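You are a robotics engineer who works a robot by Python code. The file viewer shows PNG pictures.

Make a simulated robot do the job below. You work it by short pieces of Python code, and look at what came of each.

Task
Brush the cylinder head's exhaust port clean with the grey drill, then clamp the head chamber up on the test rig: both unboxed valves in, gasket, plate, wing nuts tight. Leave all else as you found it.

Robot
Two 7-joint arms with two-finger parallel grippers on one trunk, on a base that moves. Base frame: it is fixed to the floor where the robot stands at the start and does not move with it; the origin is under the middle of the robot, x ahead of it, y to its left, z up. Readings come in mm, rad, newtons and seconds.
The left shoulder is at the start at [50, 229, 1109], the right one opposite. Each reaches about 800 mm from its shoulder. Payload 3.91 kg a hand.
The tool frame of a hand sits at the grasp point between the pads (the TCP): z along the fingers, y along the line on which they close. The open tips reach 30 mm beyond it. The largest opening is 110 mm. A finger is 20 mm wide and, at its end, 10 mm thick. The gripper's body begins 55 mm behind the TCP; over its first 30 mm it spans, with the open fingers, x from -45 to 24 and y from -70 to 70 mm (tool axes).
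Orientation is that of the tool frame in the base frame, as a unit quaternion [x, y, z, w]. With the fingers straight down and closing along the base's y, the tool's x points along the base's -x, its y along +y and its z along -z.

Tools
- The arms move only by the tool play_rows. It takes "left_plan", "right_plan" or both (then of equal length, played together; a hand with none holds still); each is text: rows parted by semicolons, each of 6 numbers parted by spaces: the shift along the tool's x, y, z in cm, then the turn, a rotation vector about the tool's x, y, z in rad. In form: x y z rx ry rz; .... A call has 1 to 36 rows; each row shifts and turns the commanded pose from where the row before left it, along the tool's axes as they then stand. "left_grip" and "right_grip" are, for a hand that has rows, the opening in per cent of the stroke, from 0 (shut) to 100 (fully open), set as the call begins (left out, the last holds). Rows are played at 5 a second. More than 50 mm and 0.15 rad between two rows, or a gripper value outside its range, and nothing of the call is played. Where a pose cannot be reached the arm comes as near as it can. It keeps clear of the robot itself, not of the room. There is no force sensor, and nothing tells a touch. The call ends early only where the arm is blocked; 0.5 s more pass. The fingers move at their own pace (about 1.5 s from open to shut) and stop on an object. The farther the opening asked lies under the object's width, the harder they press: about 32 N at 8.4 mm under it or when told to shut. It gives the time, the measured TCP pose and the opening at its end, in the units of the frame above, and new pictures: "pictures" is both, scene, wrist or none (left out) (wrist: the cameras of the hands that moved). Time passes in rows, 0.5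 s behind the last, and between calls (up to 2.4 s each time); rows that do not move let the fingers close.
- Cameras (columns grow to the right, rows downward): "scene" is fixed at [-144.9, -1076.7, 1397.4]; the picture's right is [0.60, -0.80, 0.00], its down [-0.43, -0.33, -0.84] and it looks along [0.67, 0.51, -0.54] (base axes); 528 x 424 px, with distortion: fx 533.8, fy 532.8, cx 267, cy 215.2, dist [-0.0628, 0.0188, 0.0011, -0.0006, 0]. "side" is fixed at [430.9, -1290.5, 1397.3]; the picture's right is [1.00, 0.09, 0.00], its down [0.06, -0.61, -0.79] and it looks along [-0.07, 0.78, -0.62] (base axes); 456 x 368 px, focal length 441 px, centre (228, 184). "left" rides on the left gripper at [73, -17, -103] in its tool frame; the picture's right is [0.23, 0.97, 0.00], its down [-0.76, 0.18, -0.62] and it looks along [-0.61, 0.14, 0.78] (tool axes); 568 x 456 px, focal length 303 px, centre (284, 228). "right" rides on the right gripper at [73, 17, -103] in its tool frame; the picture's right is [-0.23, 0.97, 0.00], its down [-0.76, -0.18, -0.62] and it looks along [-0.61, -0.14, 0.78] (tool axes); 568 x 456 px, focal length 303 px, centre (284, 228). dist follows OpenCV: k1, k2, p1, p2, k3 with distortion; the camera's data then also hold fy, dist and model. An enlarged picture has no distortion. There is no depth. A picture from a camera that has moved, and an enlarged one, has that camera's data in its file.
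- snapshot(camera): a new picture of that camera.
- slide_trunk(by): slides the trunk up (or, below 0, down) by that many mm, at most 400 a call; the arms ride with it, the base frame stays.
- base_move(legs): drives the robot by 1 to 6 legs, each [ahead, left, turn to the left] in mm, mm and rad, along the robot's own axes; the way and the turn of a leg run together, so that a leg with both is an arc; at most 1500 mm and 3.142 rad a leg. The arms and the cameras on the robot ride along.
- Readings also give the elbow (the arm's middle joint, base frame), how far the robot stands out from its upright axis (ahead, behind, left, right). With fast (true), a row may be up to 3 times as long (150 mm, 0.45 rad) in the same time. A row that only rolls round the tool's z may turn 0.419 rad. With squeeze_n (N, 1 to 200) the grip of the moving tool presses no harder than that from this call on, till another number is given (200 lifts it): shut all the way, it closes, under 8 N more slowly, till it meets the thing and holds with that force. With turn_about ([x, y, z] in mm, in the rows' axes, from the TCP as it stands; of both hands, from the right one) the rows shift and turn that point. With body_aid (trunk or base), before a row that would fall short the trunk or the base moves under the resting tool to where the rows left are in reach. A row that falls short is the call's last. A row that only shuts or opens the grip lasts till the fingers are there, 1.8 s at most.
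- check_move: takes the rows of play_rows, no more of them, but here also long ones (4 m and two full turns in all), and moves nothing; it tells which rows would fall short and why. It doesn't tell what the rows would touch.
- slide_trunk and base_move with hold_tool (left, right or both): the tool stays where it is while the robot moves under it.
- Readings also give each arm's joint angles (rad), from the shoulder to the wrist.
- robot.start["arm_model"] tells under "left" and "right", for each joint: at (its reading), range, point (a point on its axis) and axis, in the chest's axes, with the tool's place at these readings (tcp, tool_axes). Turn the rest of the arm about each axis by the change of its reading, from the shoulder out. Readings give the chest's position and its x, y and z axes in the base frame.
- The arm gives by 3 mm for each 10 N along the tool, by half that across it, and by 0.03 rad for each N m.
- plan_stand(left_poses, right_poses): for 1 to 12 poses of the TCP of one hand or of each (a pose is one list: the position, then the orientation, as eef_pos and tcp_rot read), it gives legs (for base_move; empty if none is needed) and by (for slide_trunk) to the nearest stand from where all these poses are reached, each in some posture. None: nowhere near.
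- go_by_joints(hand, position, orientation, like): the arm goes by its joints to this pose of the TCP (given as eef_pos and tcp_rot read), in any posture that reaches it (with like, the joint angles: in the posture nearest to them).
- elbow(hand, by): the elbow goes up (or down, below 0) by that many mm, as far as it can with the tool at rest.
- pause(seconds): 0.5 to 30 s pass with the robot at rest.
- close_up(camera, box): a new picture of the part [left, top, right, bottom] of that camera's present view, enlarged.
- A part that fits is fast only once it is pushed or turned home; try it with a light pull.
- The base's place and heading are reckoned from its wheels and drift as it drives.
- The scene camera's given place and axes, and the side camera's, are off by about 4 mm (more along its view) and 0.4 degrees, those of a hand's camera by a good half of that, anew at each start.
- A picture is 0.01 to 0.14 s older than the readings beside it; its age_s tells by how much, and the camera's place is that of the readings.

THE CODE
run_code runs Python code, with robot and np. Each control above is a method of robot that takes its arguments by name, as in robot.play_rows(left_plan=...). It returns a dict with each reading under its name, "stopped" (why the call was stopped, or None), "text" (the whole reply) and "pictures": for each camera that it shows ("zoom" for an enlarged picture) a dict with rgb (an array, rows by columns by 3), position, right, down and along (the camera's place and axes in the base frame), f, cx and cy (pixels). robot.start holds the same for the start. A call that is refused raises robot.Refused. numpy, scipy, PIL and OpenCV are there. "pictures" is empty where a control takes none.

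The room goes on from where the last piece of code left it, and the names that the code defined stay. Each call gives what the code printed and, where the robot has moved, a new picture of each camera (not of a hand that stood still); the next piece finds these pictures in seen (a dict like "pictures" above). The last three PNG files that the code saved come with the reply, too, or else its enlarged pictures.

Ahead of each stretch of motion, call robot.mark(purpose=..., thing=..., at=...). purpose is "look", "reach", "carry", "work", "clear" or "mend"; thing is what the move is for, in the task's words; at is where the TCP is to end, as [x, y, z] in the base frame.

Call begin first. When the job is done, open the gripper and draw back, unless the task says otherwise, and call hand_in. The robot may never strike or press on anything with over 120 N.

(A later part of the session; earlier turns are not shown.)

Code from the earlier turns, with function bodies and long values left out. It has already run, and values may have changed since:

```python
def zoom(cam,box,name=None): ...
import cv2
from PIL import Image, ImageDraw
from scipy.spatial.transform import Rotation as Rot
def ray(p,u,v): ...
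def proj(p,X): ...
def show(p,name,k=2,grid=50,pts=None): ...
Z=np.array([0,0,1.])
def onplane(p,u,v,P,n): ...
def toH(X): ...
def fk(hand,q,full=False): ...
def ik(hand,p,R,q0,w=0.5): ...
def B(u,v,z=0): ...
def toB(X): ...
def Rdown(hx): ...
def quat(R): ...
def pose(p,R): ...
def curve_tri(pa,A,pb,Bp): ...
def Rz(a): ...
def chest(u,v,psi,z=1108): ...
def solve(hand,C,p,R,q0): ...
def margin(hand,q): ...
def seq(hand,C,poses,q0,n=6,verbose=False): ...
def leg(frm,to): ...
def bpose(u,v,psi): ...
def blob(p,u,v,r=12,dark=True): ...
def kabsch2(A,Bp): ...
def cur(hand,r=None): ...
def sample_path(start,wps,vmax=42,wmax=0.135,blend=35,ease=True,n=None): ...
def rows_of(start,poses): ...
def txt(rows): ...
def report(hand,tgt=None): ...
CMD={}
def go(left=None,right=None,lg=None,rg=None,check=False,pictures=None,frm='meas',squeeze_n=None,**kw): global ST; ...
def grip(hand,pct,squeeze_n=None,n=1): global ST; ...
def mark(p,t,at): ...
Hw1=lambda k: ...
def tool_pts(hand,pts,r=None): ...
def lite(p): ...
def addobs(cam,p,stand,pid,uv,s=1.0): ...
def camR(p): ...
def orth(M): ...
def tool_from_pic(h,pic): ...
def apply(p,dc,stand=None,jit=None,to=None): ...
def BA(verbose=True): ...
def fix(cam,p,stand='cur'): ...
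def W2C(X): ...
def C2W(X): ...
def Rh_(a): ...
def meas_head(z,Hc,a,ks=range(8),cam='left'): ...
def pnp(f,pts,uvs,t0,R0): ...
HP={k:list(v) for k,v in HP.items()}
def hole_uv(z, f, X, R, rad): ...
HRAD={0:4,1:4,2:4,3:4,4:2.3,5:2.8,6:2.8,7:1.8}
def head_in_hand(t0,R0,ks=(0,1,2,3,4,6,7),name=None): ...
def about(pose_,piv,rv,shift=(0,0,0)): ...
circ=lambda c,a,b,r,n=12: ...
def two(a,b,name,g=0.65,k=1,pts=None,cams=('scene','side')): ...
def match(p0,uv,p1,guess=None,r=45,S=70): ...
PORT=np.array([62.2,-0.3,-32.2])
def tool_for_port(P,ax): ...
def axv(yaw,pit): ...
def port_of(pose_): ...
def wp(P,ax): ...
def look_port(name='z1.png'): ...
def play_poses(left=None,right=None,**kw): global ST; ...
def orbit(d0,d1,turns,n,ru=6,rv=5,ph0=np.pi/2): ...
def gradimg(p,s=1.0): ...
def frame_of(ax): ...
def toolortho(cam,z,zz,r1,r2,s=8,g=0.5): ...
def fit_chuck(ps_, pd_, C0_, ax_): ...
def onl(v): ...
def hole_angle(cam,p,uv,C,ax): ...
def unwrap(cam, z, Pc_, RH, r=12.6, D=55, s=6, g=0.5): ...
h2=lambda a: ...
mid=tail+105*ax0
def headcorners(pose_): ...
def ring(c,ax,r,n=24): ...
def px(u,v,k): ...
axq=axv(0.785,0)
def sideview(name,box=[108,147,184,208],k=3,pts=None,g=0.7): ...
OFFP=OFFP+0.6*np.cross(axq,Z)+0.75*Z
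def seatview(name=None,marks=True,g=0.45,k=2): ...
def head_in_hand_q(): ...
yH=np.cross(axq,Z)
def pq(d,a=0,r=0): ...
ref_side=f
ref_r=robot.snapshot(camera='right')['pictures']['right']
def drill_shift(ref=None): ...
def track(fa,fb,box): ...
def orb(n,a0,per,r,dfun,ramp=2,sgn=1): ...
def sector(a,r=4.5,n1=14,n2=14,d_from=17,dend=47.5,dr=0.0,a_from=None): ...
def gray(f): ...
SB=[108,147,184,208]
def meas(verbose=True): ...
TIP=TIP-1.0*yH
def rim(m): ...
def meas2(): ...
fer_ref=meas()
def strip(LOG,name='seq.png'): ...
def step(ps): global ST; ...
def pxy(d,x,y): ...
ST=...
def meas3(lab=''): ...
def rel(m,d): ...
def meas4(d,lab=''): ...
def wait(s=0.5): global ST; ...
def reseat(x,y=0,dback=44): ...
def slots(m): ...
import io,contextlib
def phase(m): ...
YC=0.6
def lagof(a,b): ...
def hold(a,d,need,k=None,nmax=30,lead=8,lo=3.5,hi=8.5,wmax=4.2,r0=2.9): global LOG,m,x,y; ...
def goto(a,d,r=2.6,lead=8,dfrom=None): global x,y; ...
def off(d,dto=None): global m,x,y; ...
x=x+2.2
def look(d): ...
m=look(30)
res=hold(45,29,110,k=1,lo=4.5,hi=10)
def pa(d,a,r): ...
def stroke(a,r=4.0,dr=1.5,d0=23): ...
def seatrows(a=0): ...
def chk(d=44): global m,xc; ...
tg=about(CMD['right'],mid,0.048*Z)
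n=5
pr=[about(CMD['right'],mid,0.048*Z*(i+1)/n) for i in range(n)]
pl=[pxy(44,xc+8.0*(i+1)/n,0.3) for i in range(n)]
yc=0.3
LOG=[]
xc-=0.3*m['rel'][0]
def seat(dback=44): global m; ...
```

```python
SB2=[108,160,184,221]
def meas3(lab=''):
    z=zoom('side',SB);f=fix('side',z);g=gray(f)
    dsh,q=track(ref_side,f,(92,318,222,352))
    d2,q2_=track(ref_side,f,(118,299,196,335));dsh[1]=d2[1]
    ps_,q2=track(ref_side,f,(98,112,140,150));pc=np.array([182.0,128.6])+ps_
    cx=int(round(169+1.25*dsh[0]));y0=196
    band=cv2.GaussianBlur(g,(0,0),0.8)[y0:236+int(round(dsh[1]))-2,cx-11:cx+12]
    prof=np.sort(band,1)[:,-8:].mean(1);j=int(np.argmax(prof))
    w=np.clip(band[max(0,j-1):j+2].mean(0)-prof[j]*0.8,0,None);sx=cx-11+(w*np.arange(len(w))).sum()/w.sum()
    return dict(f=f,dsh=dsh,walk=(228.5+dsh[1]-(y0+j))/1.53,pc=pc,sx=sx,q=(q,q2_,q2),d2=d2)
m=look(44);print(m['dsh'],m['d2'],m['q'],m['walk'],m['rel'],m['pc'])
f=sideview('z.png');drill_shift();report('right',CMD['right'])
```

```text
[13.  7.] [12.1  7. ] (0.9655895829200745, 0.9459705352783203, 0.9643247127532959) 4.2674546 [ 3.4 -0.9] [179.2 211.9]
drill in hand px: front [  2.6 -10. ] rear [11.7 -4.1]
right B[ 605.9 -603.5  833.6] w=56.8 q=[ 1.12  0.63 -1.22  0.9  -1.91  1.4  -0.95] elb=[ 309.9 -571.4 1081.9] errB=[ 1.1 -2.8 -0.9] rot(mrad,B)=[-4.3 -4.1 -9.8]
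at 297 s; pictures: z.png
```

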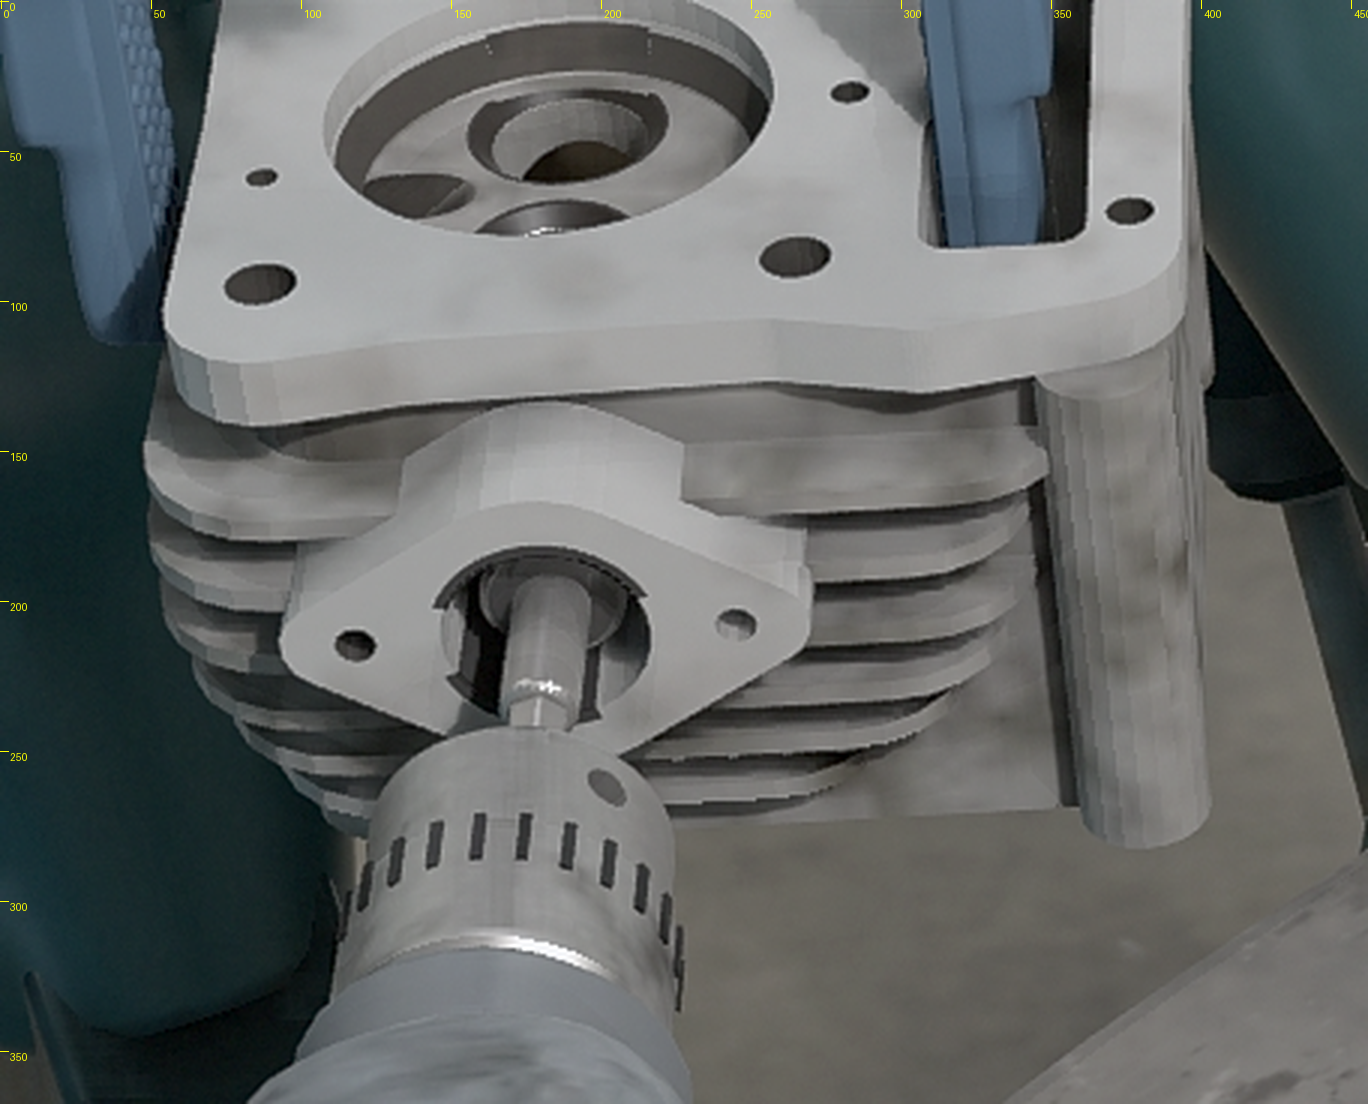

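```python
zs=zoom('scene',[35,265,165,369]);fs=fix('scene',zs)
zd=zoom('side',[100,112,200,193]);fd=fix('side',zd)
t,R=head_in_hand_q()
obs=[]
for z_,f_,ks in ((zd,fd,(0,1,2,3)),(zs,fs,(0,1,2,3))):
    for k in ks:
        try:
            o=hole_uv(z_,f_,t+R@np.array(HP[k]),R,HRAD[k]);obs.append((f_,k,o[0],o[1]));print(k,np.round(o[0]-proj(f_,t+R@np.array(HP[k])),1),round(o[1],1))
        except Exception as e: print(k,'fail')
print('port by left cam',toB(t+R@PORT),'wanted',toB(port_of(CMD['left'])+OFFP))
q=dict(fs);q['rgb']=(255*(fs['rgb']/255.)**0.6).astype(np.uint8);show(q,'sc.png',k=2,pts=[t+R@np.array(HP[k]) for k in range(4)])
z1=robot.snapshot(camera='right')['pictures']['right']
g0=cv2.cvtColor(ref_r['rgb'],cv2.COLOR_RGB2GRAY);g1=cv2.cvtColor(z1['rgb'],cv2.COLOR_RGB2GRAY)
mk=np.zeros_like(g0);mk[20:165,5:330]=255
c0=cv2.goodFeaturesToTrack(g0,80,0.05,6,mask=mk);c1,s_,e_=cv2.calcOpticalFlowPyrLK(g0,g1,c0,None,winSize=(21,21),maxLevel=2)
fa=fix('right',ref_r);ok=e_[:,0]<12
tailq=B(461.1,-379.7,828.5)
def onbody(p):
    o,d=ray(fa,*p);a=o-tailq;a=a-(a@axq)*axq;b=d-(d@axq)*axq
    A,Bq,C=b@b,2*a@b,a@a-30**2;D=Bq*Bq-4*A*C
    return o+d*(-Bq-np.sqrt(D))/(2*A) if D>0 else None
P3=[onbody(p) for p in c0[ok,0]];keep=[i for i,p in enumerate(P3) if p is not None];P3=np.array([P3[i] for i in keep]);uv=c1[ok,0][keep]
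from scipy.optimize import least_squares
G0=tool_from_pic('right',ref_r)[0]
def res(v): 
    Q=Rot.from_rotvec(v[:3]).as_matrix();return np.concatenate([proj(fa,Q@(p-G0)+G0+v[3:])-u for p,u in zip(P3,uv)])
s=least_squares(res,np.zeros(6),loss='soft_l1');Mq=np.stack([axq,yH,Z])
print(len(P3),'in-hand rot (ax,right,up) mrad',Mq@s.x[:3]*1000,'shift',Mq@s.x[3:],'rms',np.sqrt(np.mean(s.fun**2)))
```

```text
0 [-2.   0.2] 3.8
1 [-2.2  0.3] 3.9
2 [-1.8  0.6] 3.9
3 [-1.6  0.6] 3.8
0 [-9.9  4.9] 4.1
1 [-7.4 -0.4] 4.0
2 [13.5 -3.4] 3.8
3 [2.5 0.5] 3.8
port by left cam [ 467.8 -380.8  825.5] wanted [ 469.3 -381.8  827. ]
34 in-hand rot (ax,right,up) mrad [ -5.5   2.8 -40.7] shift [-0.9  0.6  0.6] rms 0.36910981882407434
at 301 s; pictures: sc.png
```

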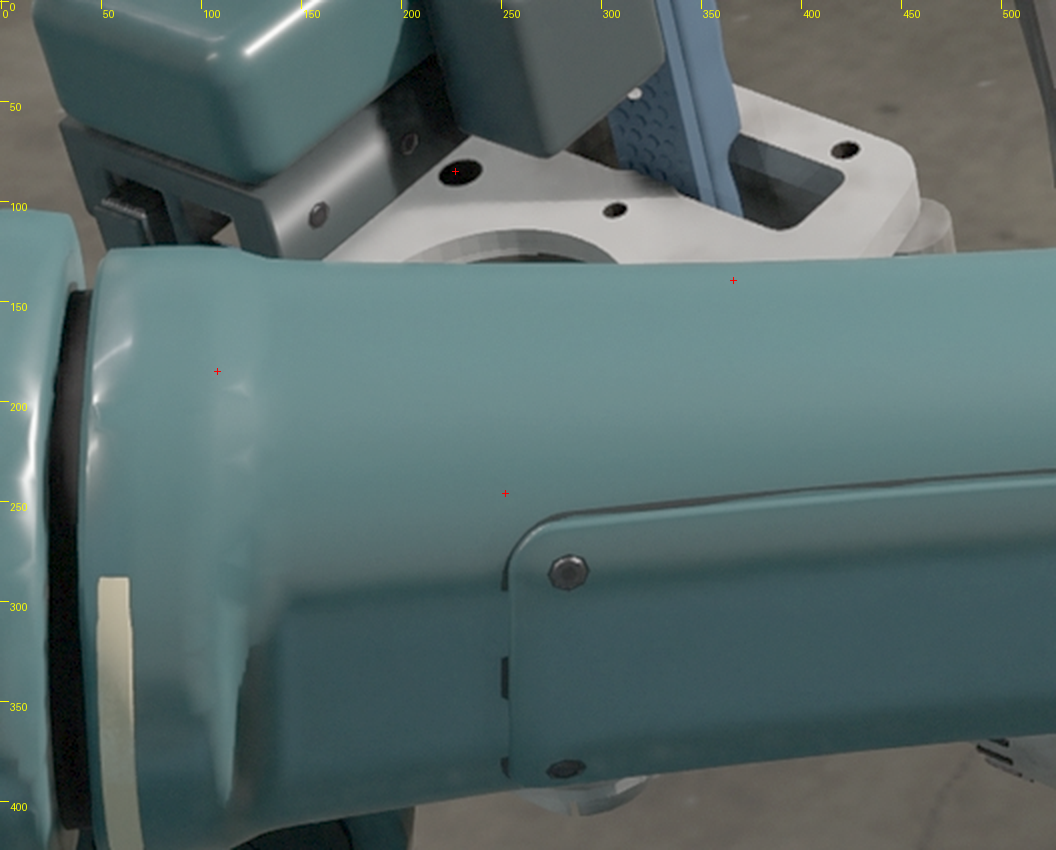

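```python
TIP=TIP-2.7*axq;DOFF=2.7
def rel(m,d):
    ax_=169+1.15*m['dsh'][0]+(0.095)*(228.5+m['dsh'][1]-m['pc'][1])
    return np.array([(ax_-m['pc'][0])/2.8,(m['pc'][1]-(164.0+(d+DOFF-17)*1.72))/2.35])
def look(d):
    m=meas3();m['rel']=rel(m,d)+np.array([0,YC]);m['ph']=phase(m);m['t']=ST['clock'];m['rim']=rim(m);return m
wait(0.5);m=look(41.3)
for i in range(3):
    wait(0.5);prev=m;m=look(41.3);print('%.2f'%m['t'],'drill',m['dsh'].round(1),m['rel'].round(1),'walk %.1f'%m['walk'],'rate %.1f'%np.divide(*lagof(prev,m)))
xc=-1.6-m['rel'][0]+0.5;yc=-0.5;LOG=[]
seat(42);strip(LOG)
```

```text
304.60 drill [13.   7.1] [2.5 1.2] walk 4.9 rate 3.9
305.20 drill [12.9  7.1] [2.5 1.2] walk 5.0 rate 2.3
305.90 drill [13.   7.1] [2.5 1.2] walk 4.9 rate 4.1
seat [1.7 1. ] [1.9 2.6]
308.9 drill [13.8  7.9] rel [3.3 0.2] walk 0.9 xc -5.9 [35, 20, 21, 85, 84, 59, 128, 35]
at 309 s; pictures: scene, side, seq.png
```

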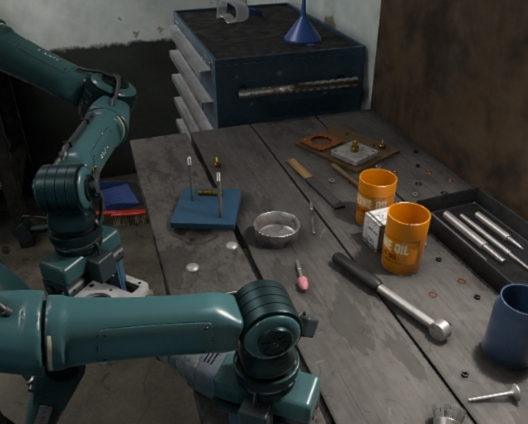

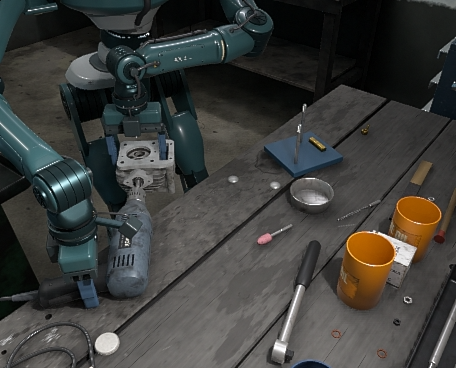

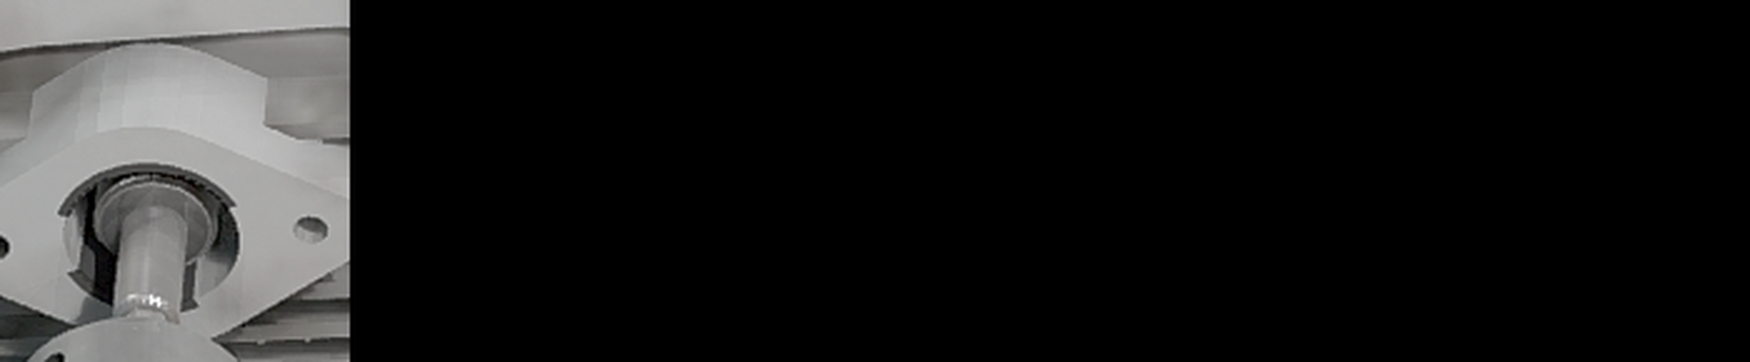

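```python
FREE=5.8;YC=1.3
def rel(m,d):
    ax_=m['sx']+0.095*(228.5+m['dsh'][1]-1.53*m['walk']-m['pc'][1])
    return np.array([(ax_-m['pc'][0])/2.8,(m['pc'][1]-(164.0+(d+DOFF-17)*1.72))/2.35])
def ycen(d): return float(np.interp(d,[28,44,50],[0.0,-1.1,-1.6]))
def pa(d,a=0,r=0): return pxy(d,xc+r*np.sin(np.radians(a)),ycen(d)+r*np.cos(np.radians(a)))
def stroke(a,r=4.0,dr=1.5,d0=23):
    D=[33,d0+2,d0,d0,d0+1,d0+3,30,34,35,35.5]
    Rr=[1.0,r-1.2,r,r+.15*dr,r+.3*dr,r+.5*dr,r+.7*dr,r+.9*dr,r+dr,r+dr]
    return [pa(d,a,q) for d,q in zip(D,Rr)]+seatrows(a)
def seatrows(a=0): return [pa(37,a,1.0),pa(42),pa(46.5),pa(49.5),pa(50.6),pa(50.6),pa(50.6),pa(50.6),pa(47),pa(42)]
def chk(d=42):
    global m,xc
    m=look(d);LOG.append(m);xc-=0.8*m['rel'][0]
    print('%.1f drill %s rel %s walk %.1f xc %.1f'%(m['t'],m['dsh'].round(1),m['rel'].round(1),m['walk'],xc),m['rim']);return m
xc=-3.6;LOG=[];chk()
mark('work',"brush the exhaust port",pa(42)[0])
for i in range(2):
    if m['walk']<3 and m['rim'][1]<75: step(stroke(55));chk()
strip(LOG)
```

```text
308.9 drill [13.8  7.1] rel [1.1 0.4] walk 1.1 xc -4.5 [34, 21, 24, 89, 81, 48, 127, 32]
315.4 drill [14.2  7. ] rel [1.8 0. ] walk -0.3 xc -5.9 [38, 19, 19, 82, 98, 51, 127, 34]
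319.9 drill [14.6  5.9] rel [0.8 0.1] walk -1.1 xc -6.6 [37, 17, 20, 89, 107, 49, 127, 34]
at 320 s; pictures: scene, side, seq.png
```

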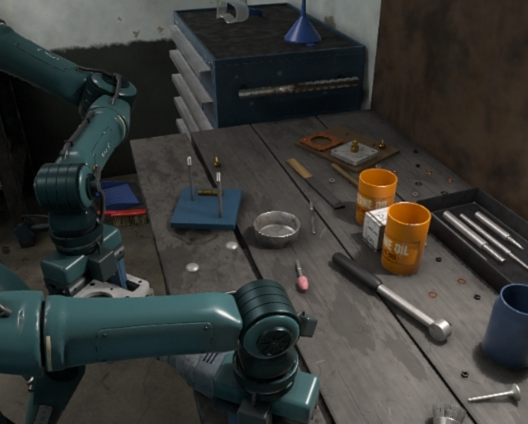

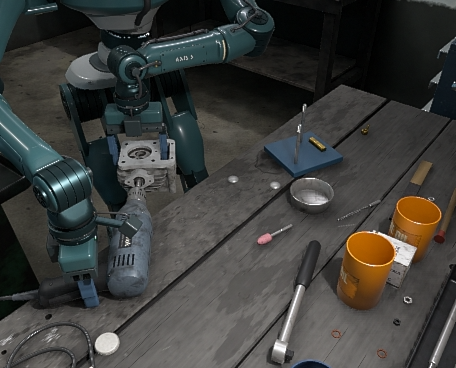

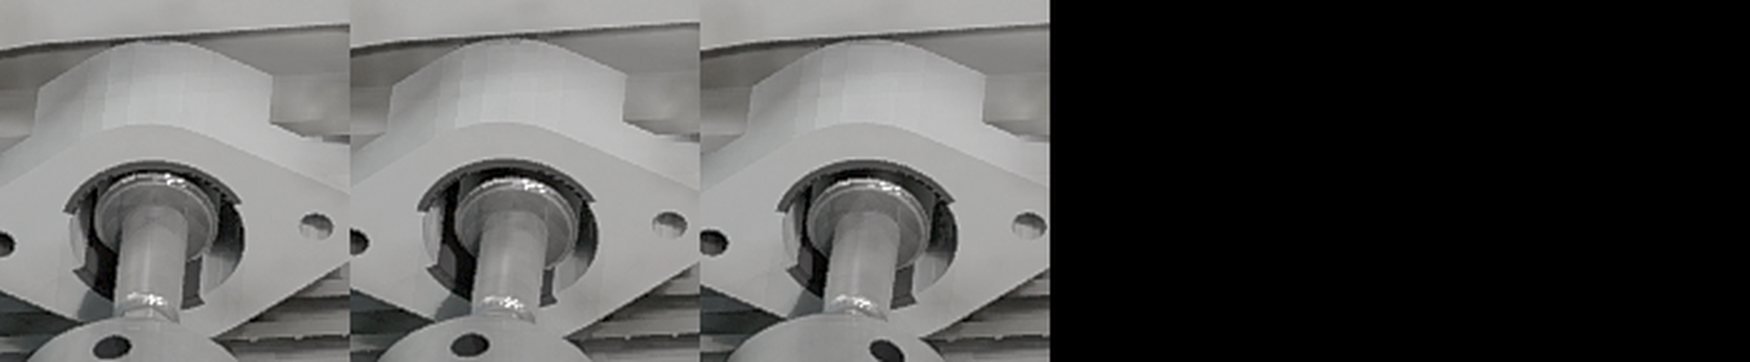

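```python
FT=gray(fer_ref['f'])[180:214,153:200].copy();FC=np.array([176.3,200.3])-np.array([153,180])
def ferrule(m):
    g=gray(m['f']);ye=200.3+(m['dsh'][1]-2)-1.53*m['walk'];xe=m['sx']+3
    x0=int(round(xe-FC[0]))-8;y0=int(round(ye-FC[1]))-7
    r=cv2.matchTemplate(g[y0:y0+FT.shape[0]+14,x0:x0+FT.shape[1]+16],FT,cv2.TM_CCOEFF_NORMED);_,mx,_,(i,j)=cv2.minMaxLoc(r)
    dx=0.5*(r[j,i-1]-r[j,i+1])/(r[j,i-1]-2*r[j,i]+r[j,i+1]) if 0<i<r.shape[1]-1 else 0
    return np.array([x0+i+dx,y0+j])+FC,mx
def look(d):
    m=meas3();m['rel']=rel(m,d)+np.array([0,YC]);m['ph']=phase(m);m['t']=ST['clock'];m['rim']=rim(m)
    fe,q=ferrule(m);m['fe']=fe;m['fq']=q;m['bx']=(fe[0]+0.095*(fe[1]-m['pc'][1])-m['pc'][0])/2.8
    return m
def cyc(a,k,d=24,r0=3.0,nmax=14,seat_=True,st=0.55,wstop=4.5):
    global m,xc
    s,c=np.sin(np.radians(a)),np.cos(np.radians(a));xt=2.8*s
    n=np.array([np.sin(np.radians(a+10)),np.cos(np.radians(a+10))]);o=r0*n
    step([pa(33,a,1.0),pxy(d+1,xc+0.8*o[0],0.8*o[1]),pxy(d,xc+o[0],o[1])]);tot=0;wprev=m['walk'];done=False
    for i in range(nmax):
        prev=m;m=look(d);LOG.append(m);l,dt=lagof(prev,m) if i else (0,1);tot+=l
        print('%.1f off %s drill %.1f bx %.1f (q%.2f) rel %s walk %.1f rate %.1f tot %.0f'%(m['t'],o.round(1),m['dsh'][0],m['bx'],m['fq'],m['rel'].round(1),m['walk'],l/dt,tot),m['rim'])
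        if k is not None and m['rim'][k]>75: done=True;break
        if m['walk']>wstop: break
        ex=xt-m['bx'];dx=np.clip(0.8*ex,-1.2,1.2) if abs(ex)>0.35 else 0
        loaded=i>0 and (l/dt>2.5 or m['walk']-prev['walk']>0.9)
        dy=0 if loaded or abs(ex)>1.2 else st*np.sign(c)
        if dx or dy: o=o+np.array([dx,dy]);step([pxy(d,xc+o[0],o[1])])
        else: wait(0.5)
    return o,done
def finish(o,n2=3):
    # slide on to the deep ring under the same load, then seat the bit
    ps=[pxy(30,xc+o[0],o[1]),pxy(35,xc+o[0]*1.1,ycen(35)+o[1]*1.1)]+[pxy(36,xc+o[0]*1.2,ycen(36)+o[1]*1.2)]*n2
    step(ps+[pxy(37.5,xc+0.3*o[0],ycen(37)+0.3*o[1])]+seatrows()[1:]);chk()
LOG=[];o,done=cyc(45,1);finish(o);strip(LOG[-15:])
```

```text
323.0 off [2.5 1.7] drill 13.2 bx -1.0 (q0.93) rel [-0.7  2.1] walk -0.3 rate 0.0 tot 0 [29, 31, 126, 92, 91, 57, 112, 31]
323.6 off [3.7 1.7] drill 12.8 bx 0.4 (q0.91) rel [0.6 2. ] walk -0.3 rate -1.0 tot -1 [30, 29, 124, 95, 102, 40, 114, 32]
324.4 off [4.9 1.7] drill 12.3 bx 1.8 (q0.89) rel [2.2 1.8] walk -0.3 rate -0.7 tot -1 [31, 27, 116, 90, 103, 9, 115, 31]
324.8 off [4.9 2.3] drill 12.1 bx 0.5 (q0.88) rel [0.8 2.4] walk -0.4 rate -1.4 tot -2 [28, 27, 118, 94, 100, 46, 114, 31]
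325.5 off [6.  2.3] drill 11.6 bx 2.0 (q0.92) rel [2.5 2.5] walk -0.4 rate -0.8 tot -2 [29, 26, 119, 61, 104, 9, 115, 31]
326.2 off [6.  2.8] drill 10.5 bx 1.0 (q0.91) rel [1.5 3.7] walk -0.3 rate 1.9 tot -1 [26, 27, 122, 97, 107, 10, 113, 33]
326.6 off [6.8 3.4] drill 10.2 bx 0.3 (q0.87) rel [1.1 3.4] walk 1.0 rate 10.6 tot 3 [25, 30, 125, 100, 106, 31, 113, 31]
327.4 off [8.  3.4] drill 9.8 bx 0.3 (q0.80) rel [1.5 4.2] walk 3.0 rate 8.3 tot 10 [25, 29, 126, 101, 107, 9, 112, 29]
327.9 off [9.2 3.4] drill 10.0 bx 0.6 (q0.77) rel [1.8 4.1] walk 6.9 rate 11.1 tot 15 [86, 28, 118, 101, 111, 8, 116, 29]
331.5 drill [16.1  7. ] rel [-0.1  0.7] walk -0.4 xc -6.5 [56, 16, 35, 88, 80, 47, 125, 35]
at 332 s; pictures: scene, side, seq.png
```

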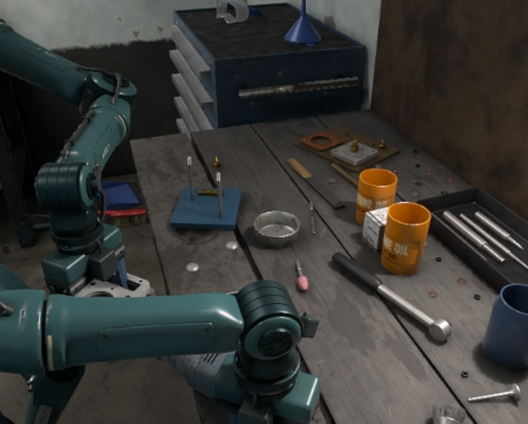

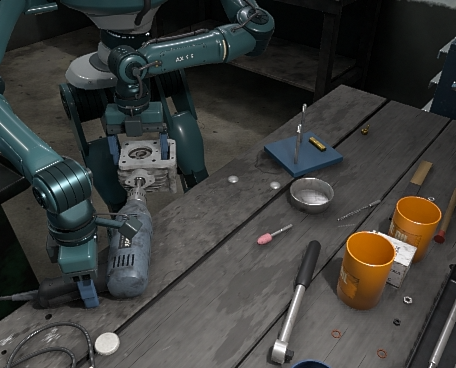

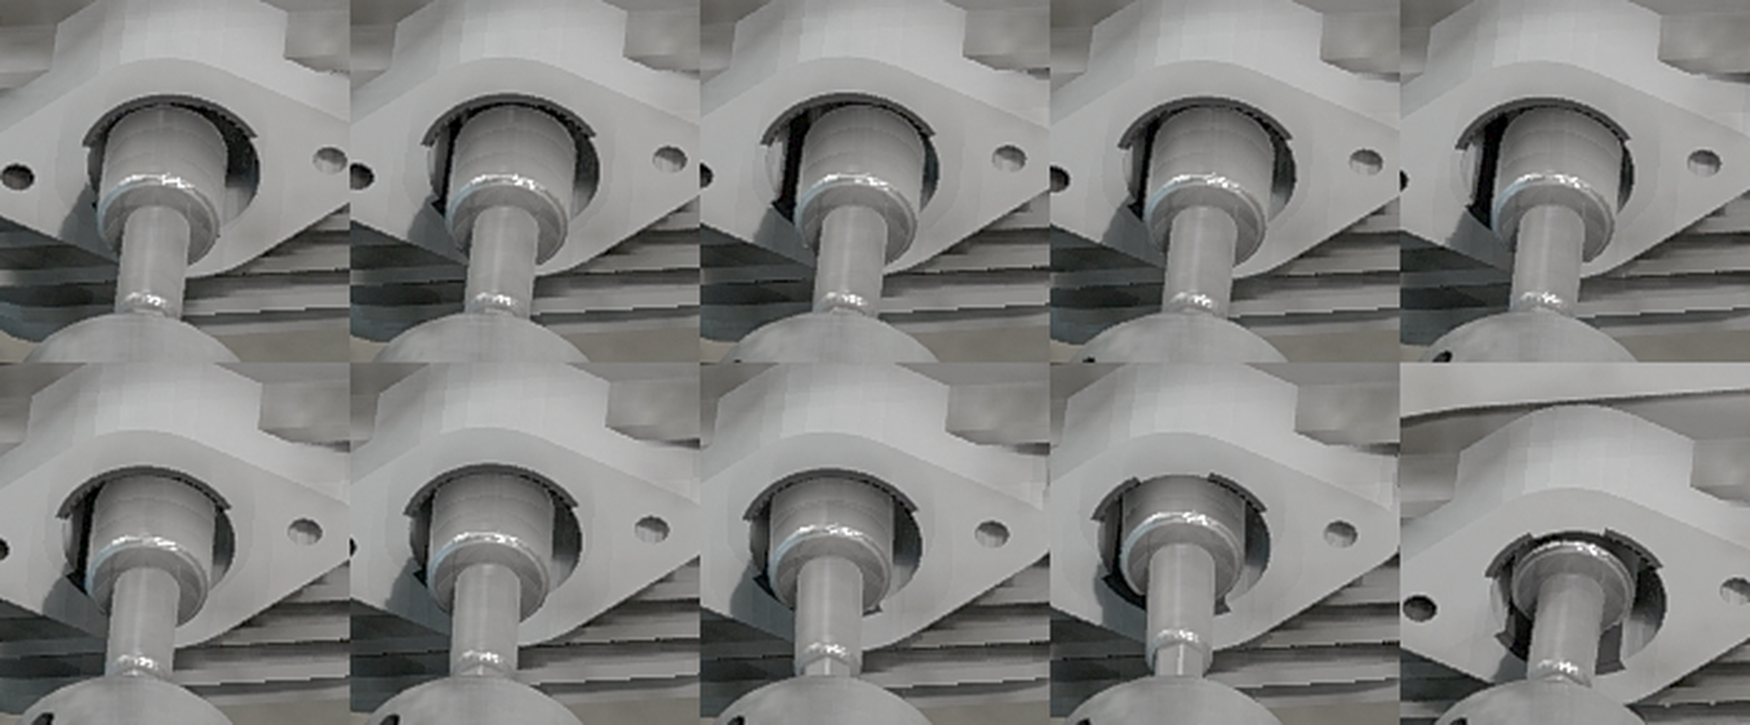

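```python
YC=0.6
def xb(d): return float(np.interp(d,[24,42],[2.2,0.0]))
def cyc(a,k,d=24,nmax=16,wstop=4.5,need=None,o0=None):
    global m,xc
    s,c=np.sin(np.radians(a)),np.cos(np.radians(a));side=a in(45,90,225,270)
    xt=2.75*s;yt=2.7*c+{90:-0.4,270:0.4}.get(a,0)
    o=np.array([xt+(0.5*np.sign(s) if side else {0:0.6,180:-0.6}.get(a,0)),yt+0.2]) if o0 is None else np.array(o0,float)
    P=lambda dd,q: pxy(dd,xc+xb(dd)+q[0],ycen(dd)+q[1])
    step([P((d+42)/2,0.3*o),P(d+1,0.85*o),P(d,o)]);tot=0;done=False;ey=0
    for i in range(nmax):
        prev=m;m=look(d);LOG.append(m);l,dt=lagof(prev,m) if i else (0,1);tot+=l
        print('%.1f off %s drill %.1f bx %.1f (q%.2f) rel %s walk %.1f rate %.1f tot %.0f'%(m['t'],o.round(1),m['dsh'][0],m['bx'],m['fq'],m['rel'].round(1),m['walk'],l/dt,tot),m['rim'])
        if (k is not None and m['rim'][k]>70) or (need and tot>need): done=True;break
        if m['walk']>wstop: break
        loaded=i>0 and (l/dt>3 or m['walk']-prev['walk']>0.9)
        if side:
            gapx=(xt-m['bx'])*np.sign(s)
            dx=0 if loaded else np.sign(s)*np.clip(0.7+gapx,0.7,2.0)
            ey=0.5*ey+0.5*(yt-m['rel'][1]) if i else 0.7*(yt-m['rel'][1])
            dy=0.7*ey if abs(ey)>0.4 else 0;ey-=dy
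        else:
            ex=xt-m['bx'];dx=np.clip(0.8*ex,-1.5,1.5) if abs(ex)>0.4 else 0
            dy=0 if loaded or abs(ex)>1.3 else 0.55*np.sign(c)
        if dx or dy: o=o+np.array([dx,dy]);step([P(d,o)])
        else: wait(0.5)
    return o,done
def finish(o,n2=3,dfrom=24):
    P=lambda dd,q: pxy(dd,xc+xb(dd)+q[0],ycen(dd)+q[1])
    ps=([P(30,o),P(35,o)] if dfrom<33 else [])+[P(max(36,dfrom),o)]*n2
    step(ps+[P(max(37.5,dfrom+1),0.3*o)]+[p for p,dd in zip(seatrows()[1:],(42,46.5,99,99,99,99,99,99,99)) if dd>dfrom+2]);chk()
LOG=[];o,done=cyc(45,1);finish(o,n2=0 if done else 2);strip(LOG[-15:])
```

```text
334.4 off [2.4 2.1] drill 15.2 bx 2.2 (q0.87) rel [2.7 2.4] walk -0.4 rate 0.0 tot 0 [85, 27, 111, 61, 102, 22, 114, 30]
335.0 off [3.1 2.1] drill 14.7 bx 1.4 (q0.89) rel [1.9 3.1] walk -0.2 rate -0.8 tot -0 [76, 26, 112, 89, 110, 13, 115, 32]
335.7 off [4.4 1.6] drill 13.5 bx 2.6 (q0.95) rel [3.1 2.3] walk 0.3 rate 2.3 tot 1 [71, 25, 108, 64, 101, 23, 115, 33]
336.2 off [5.1 1.6] drill 13.2 bx 2.0 (q0.94) rel [2.7 2.3] walk 0.9 rate 6.6 tot 4 [65, 24, 116, 51, 104, 20, 114, 30]
336.9 off [5.1 1.6] drill 12.8 bx 1.6 (q0.90) rel [2.3 2.5] walk 2.2 rate 7.5 tot 10 [73, 27, 123, 91, 107, 9, 115, 31]
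337.5 off [5.1 1.2] drill 12.1 bx 2.1 (q0.86) rel [2.5 2. ] walk 3.5 rate 3.1 tot 12 [64, 102, 116, 48, 108, 15, 114, 31]
340.4 drill [16.2  6.1] rel [-0.6 -0.4] walk -0.3 xc -6.0 [52, 58, 37, 91, 97, 63, 126, 34]
at 340 s; pictures: scene, side, seq.png
```

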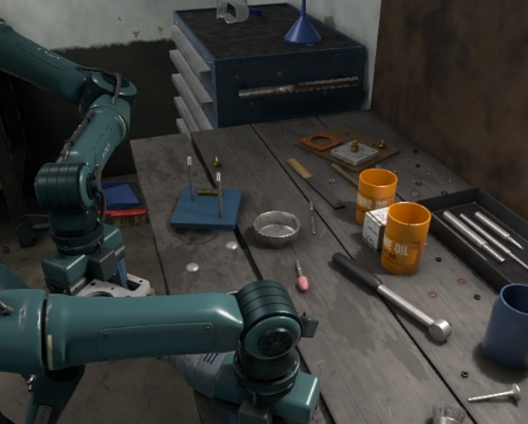

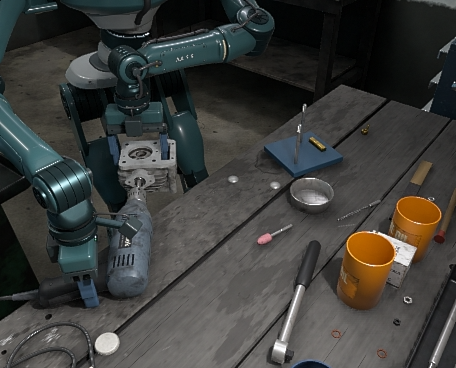

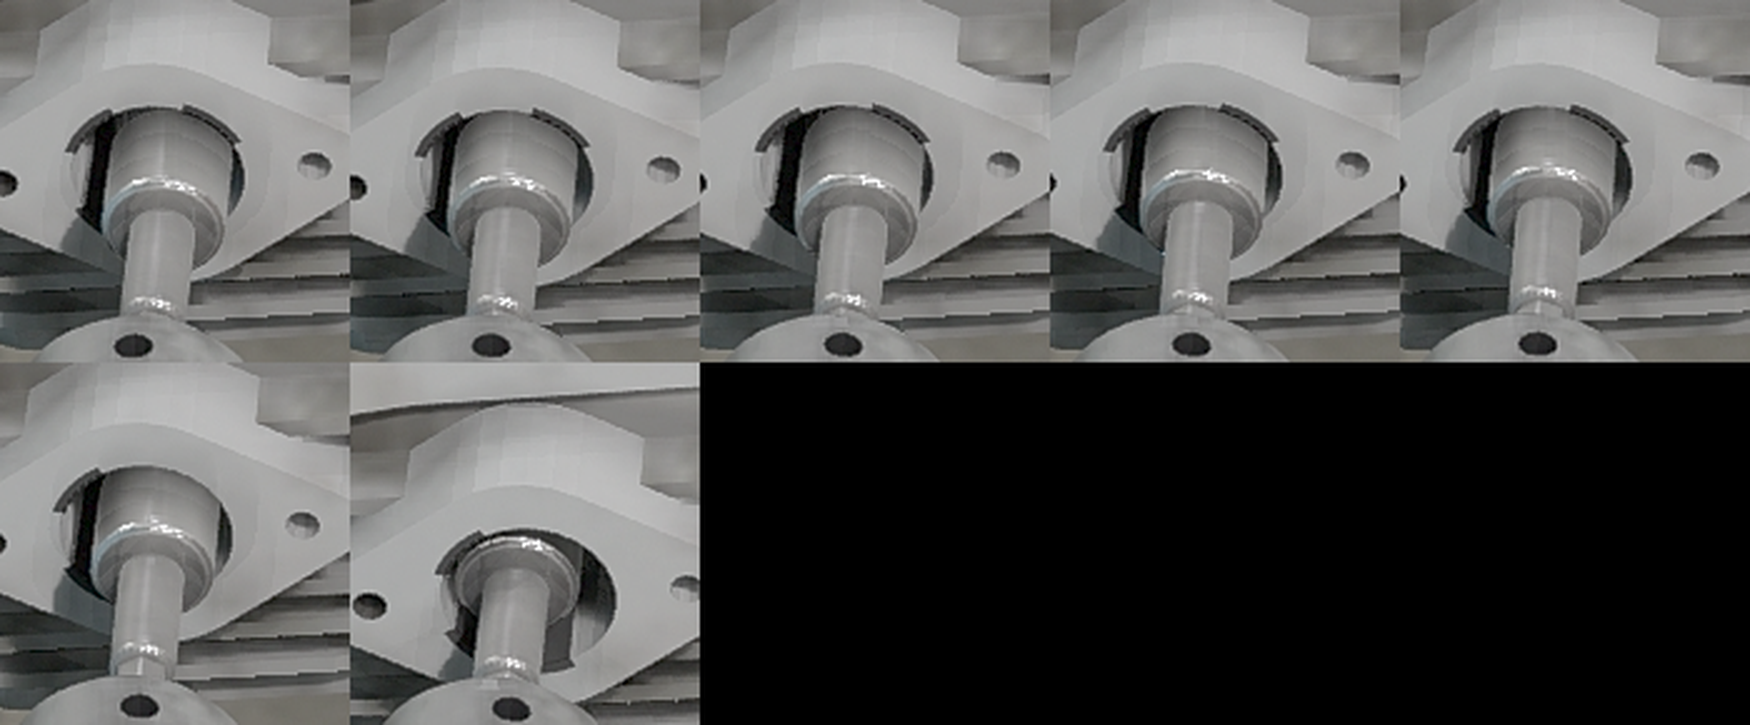

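```python
LOG=[]
for rep in range(2):
    o,done=cyc(315,7,o0=None if rep==0 else o*np.array([1,0.85]));finish(o,n2=2)
    if m['rim'][7]>48 or done or m['walk']>3: break
strip(LOG[-15:])
```

```text
343.6 off [-1.9  2.1] drill 16.3 bx -1.5 (q0.88) rel [-1.2  3. ] walk -0.3 rate 0.0 tot 0 [82, 121, 127, 109, 101, 74, 109, 26]
344.0 off [-2.3  2.7] drill 16.4 bx -1.1 (q0.92) rel [-0.9  3. ] walk -0.3 rate -2.7 tot -1 [93, 127, 122, 101, 101, 64, 111, 29]
344.5 off [-3.   3.2] drill 16.2 bx -1.9 (q0.91) rel [-1.5  3.2] walk -0.9 rate -0.8 tot -1 [89, 134, 115, 91, 98, 71, 110, 27]
345.3 off [-3.   3.8] drill 17.4 bx -1.7 (q0.88) rel [-1.1  3.5] walk -0.3 rate 9.8 tot 6 [99, 125, 136, 101, 100, 69, 108, 27]
345.9 off [-3.   3.8] drill 17.8 bx -1.9 (q0.84) rel [-1.3  3.6] walk 1.6 rate 9.5 tot 12 [86, 130, 135, 100, 105, 59, 107, 29]
346.6 off [-3.   3.8] drill 17.9 bx -1.6 (q0.73) rel [-1.5  4.4] walk 5.5 rate 4.7 tot 15 [97, 131, 127, 105, 105, 41, 112, 110]
349.9 drill [16.  8.] rel [-0.2  0.4] walk 0.3 xc -5.8 [53, 65, 24, 87, 75, 26, 126, 133]
at 350 s; pictures: scene, side, seq.png
```

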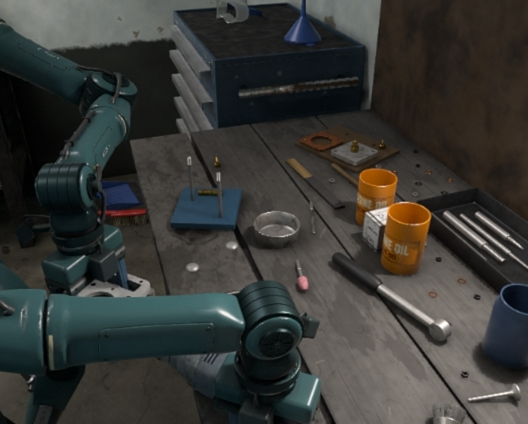

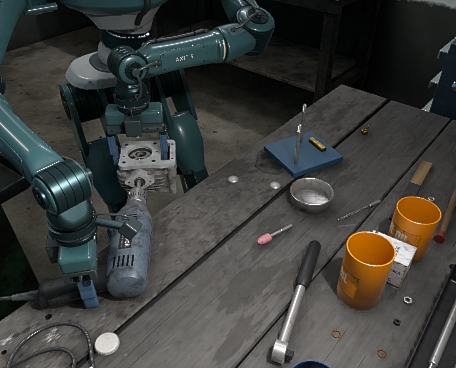

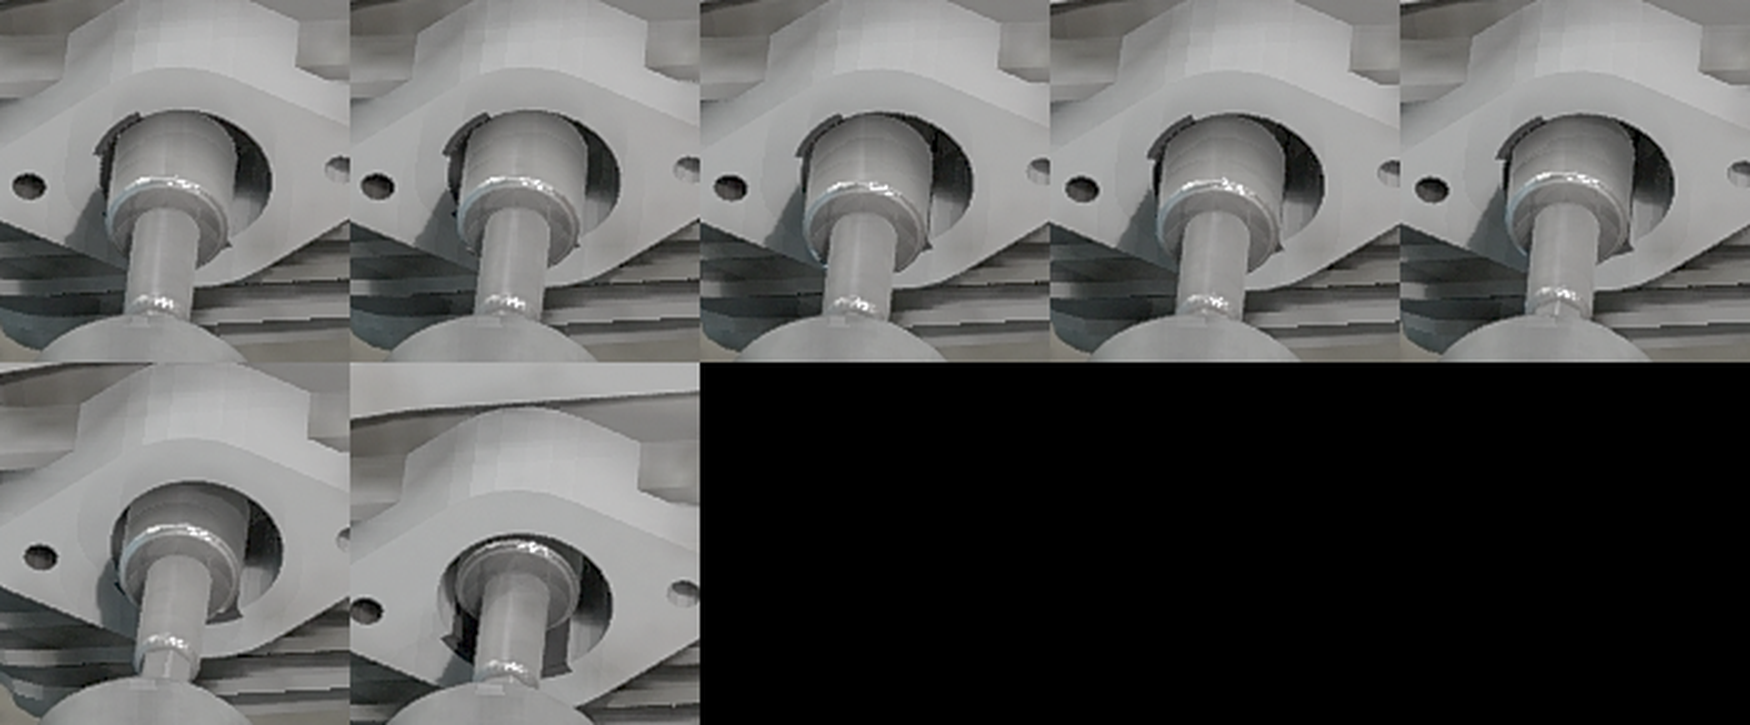

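```python
LOG=[]
o,done=cyc(225,None,need=19,o0=(-2.8,-2.3),nmax=12);finish(o,n2=2)
strip(LOG[-15:])
```

```text
353.2 off [-2.8 -2.3] drill 17.7 bx 0.0 (q0.89) rel [-0.1 -2.1] walk 0.4 rate 0.0 tot 0 [85, 133, 119, 90, 94, 45, 115, 118]
354.0 off [-4.8 -2.3] drill 18.2 bx -0.4 (q0.84) rel [-0.9 -1.2] walk 0.9 rate 9.2 tot 7 [90, 126, 125, 101, 97, 46, 114, 118]
354.6 off [-4.8 -2.3] drill 19.8 bx -0.9 (q0.88) rel [-1.1 -1.7] walk 2.4 rate 1.6 tot 8 [104, 131, 120, 94, 100, 49, 114, 127]
355.3 off [-4.8 -2.3] drill 19.3 bx -0.9 (q0.91) rel [-1.  -1.7] walk 3.6 rate 0.8 tot 9 [103, 131, 131, 93, 101, 49, 114, 116]
356.0 off [-4.8 -2.3] drill 18.3 bx 0.3 (q0.75) rel [-0.2 -1.8] walk 8.2 rate 1.0 tot 10 [69, 127, 112, 84, 108, 12, 115, 127]
359.3 drill [16.4  8. ] rel [ 0.1 -0.2] walk -0.3 xc -5.9 [56, 54, 20, 87, 132, 37, 127, 135]
at 359 s; pictures: scene, side, seq.png
```

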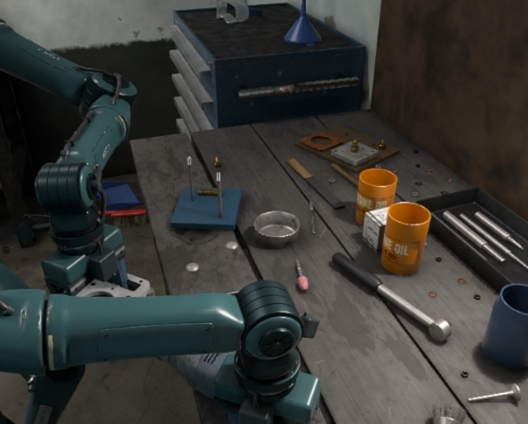

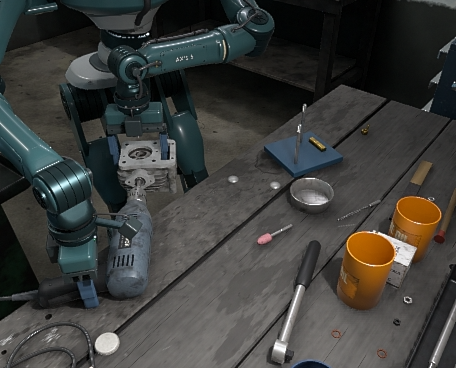

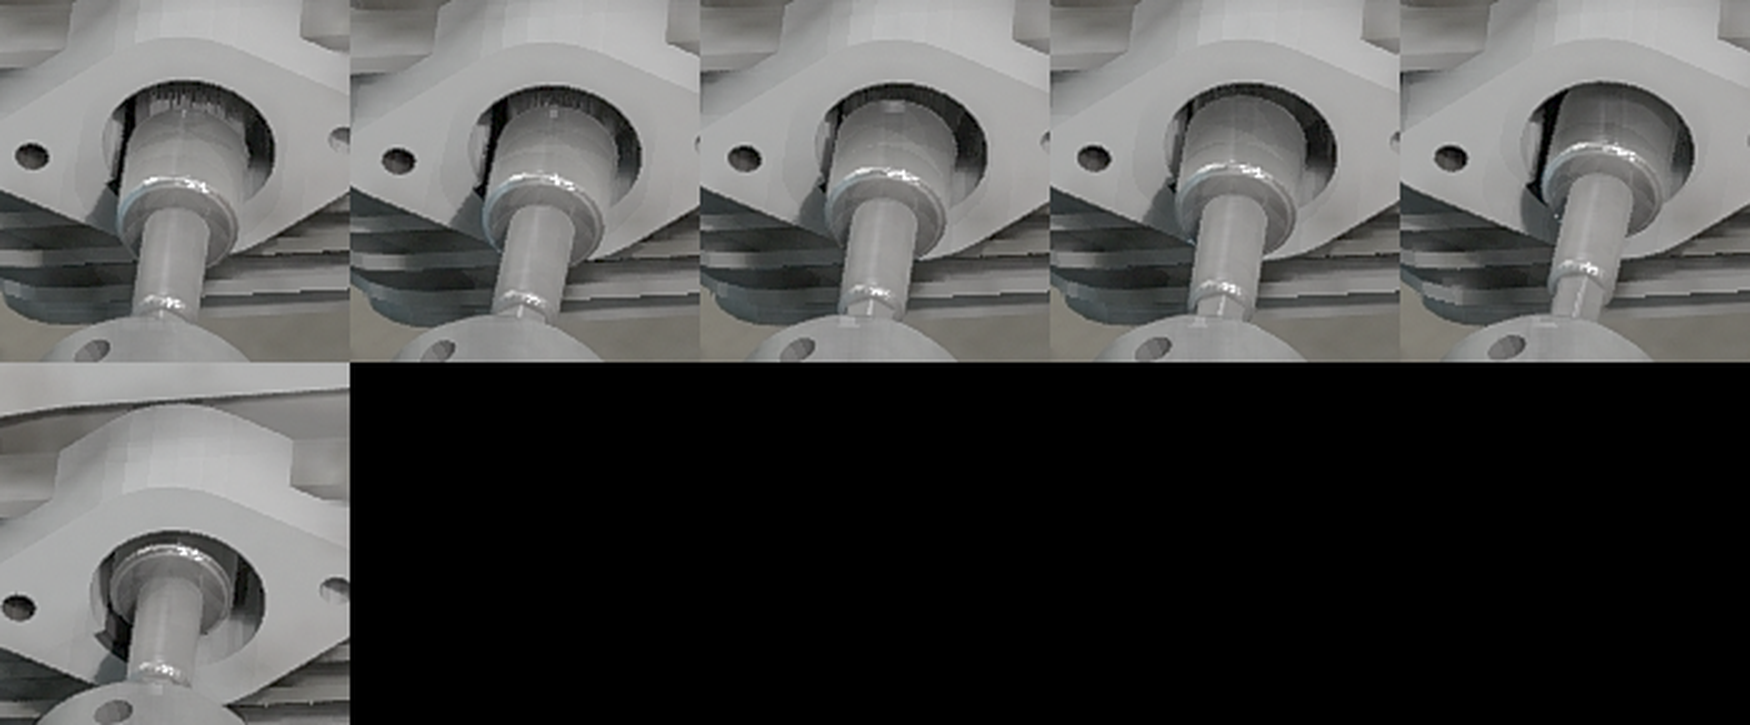

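```python
YC=-0.3;Y0=0.7
def ycen(d): return float(np.interp(d,[28,44,50],[Y0,Y0-1.3,Y0-1.9]))
SV=[]
def seatpic():
    z=zoom('left',[256,188,290,215]);a=z['rgb'].astype(np.float32);a=cv2.GaussianBlur(a,(0,0),3)
    SV.append(cv2.resize((255*np.clip(a/110,0,1)**0.5).astype(np.uint8),(340,272),interpolation=cv2.INTER_AREA))
def seatstrip(name='s.png'): Image.fromarray(np.hstack(SV[-5:])).save(name)
_look=look
def look(d):
    m=_look(d)
    if d<30 and want_seat[0]: seatpic();want_seat[0]-=1
    return m
want_seat=[1];LOG=[]
o,done=cyc(225,None,need=19,o0=(-4.0,-1.9),nmax=12);seatpic();finish(o,n2=2)
strip(LOG[-15:]);seatstrip()
```

```text
362.4 off [-4.  -1.9] drill 16.5 bx -1.5 (q0.90) rel [-1.3 -1.3] walk 0.3 rate 0.0 tot 0 [95, 130, 119, 94, 97, 82, 114, 115]
363.1 off [-5.2 -2.2] drill 18.9 bx -2.0 (q0.88) rel [-1.8 -1.6] walk -0.3 rate -0.2 tot -0 [94, 126, 135, 99, 96, 86, 114, 109]
363.6 off [-5.9 -2.2] drill 19.7 bx -1.3 (q0.87) rel [-1.5 -1.7] walk -0.4 rate 5.8 tot 3 [101, 132, 122, 94, 97, 57, 114, 117]
364.2 off [-5.9 -2.2] drill 20.3 bx -2.0 (q0.87) rel [-1.5 -1.6] walk 0.3 rate 2.3 tot 4 [84, 128, 128, 91, 96, 86, 113, 113]
364.7 off [-6.6 -2.2] drill 20.6 bx -1.2 (q0.87) rel [-1.2 -1.9] walk -0.3 rate 0.7 tot 5 [113, 134, 116, 89, 95, 52, 115, 126]
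365.5 off [-8.  -2.2] drill 22.0 bx -1.8 (q0.85) rel [-2.1 -1.3] walk 0.4 rate 9.9 tot 12 [110, 132, 130, 98, 96, 93, 114, 123]
366.2 off [-8.  -2.2] drill 22.4 bx -1.6 (q0.88) rel [-2.1 -1.5] walk 2.2 rate 11.7 tot 21 [117, 133, 122, 85, 98, 89, 114, 126]
369.7 drill [17.5  7. ] rel [ 1.4 -0.6] walk -0.3 xc -7.1 [53, 56, 25, 81, 88, 106, 129, 133]
at 370 s; pictures: scene, side, seq.png, s.png
```

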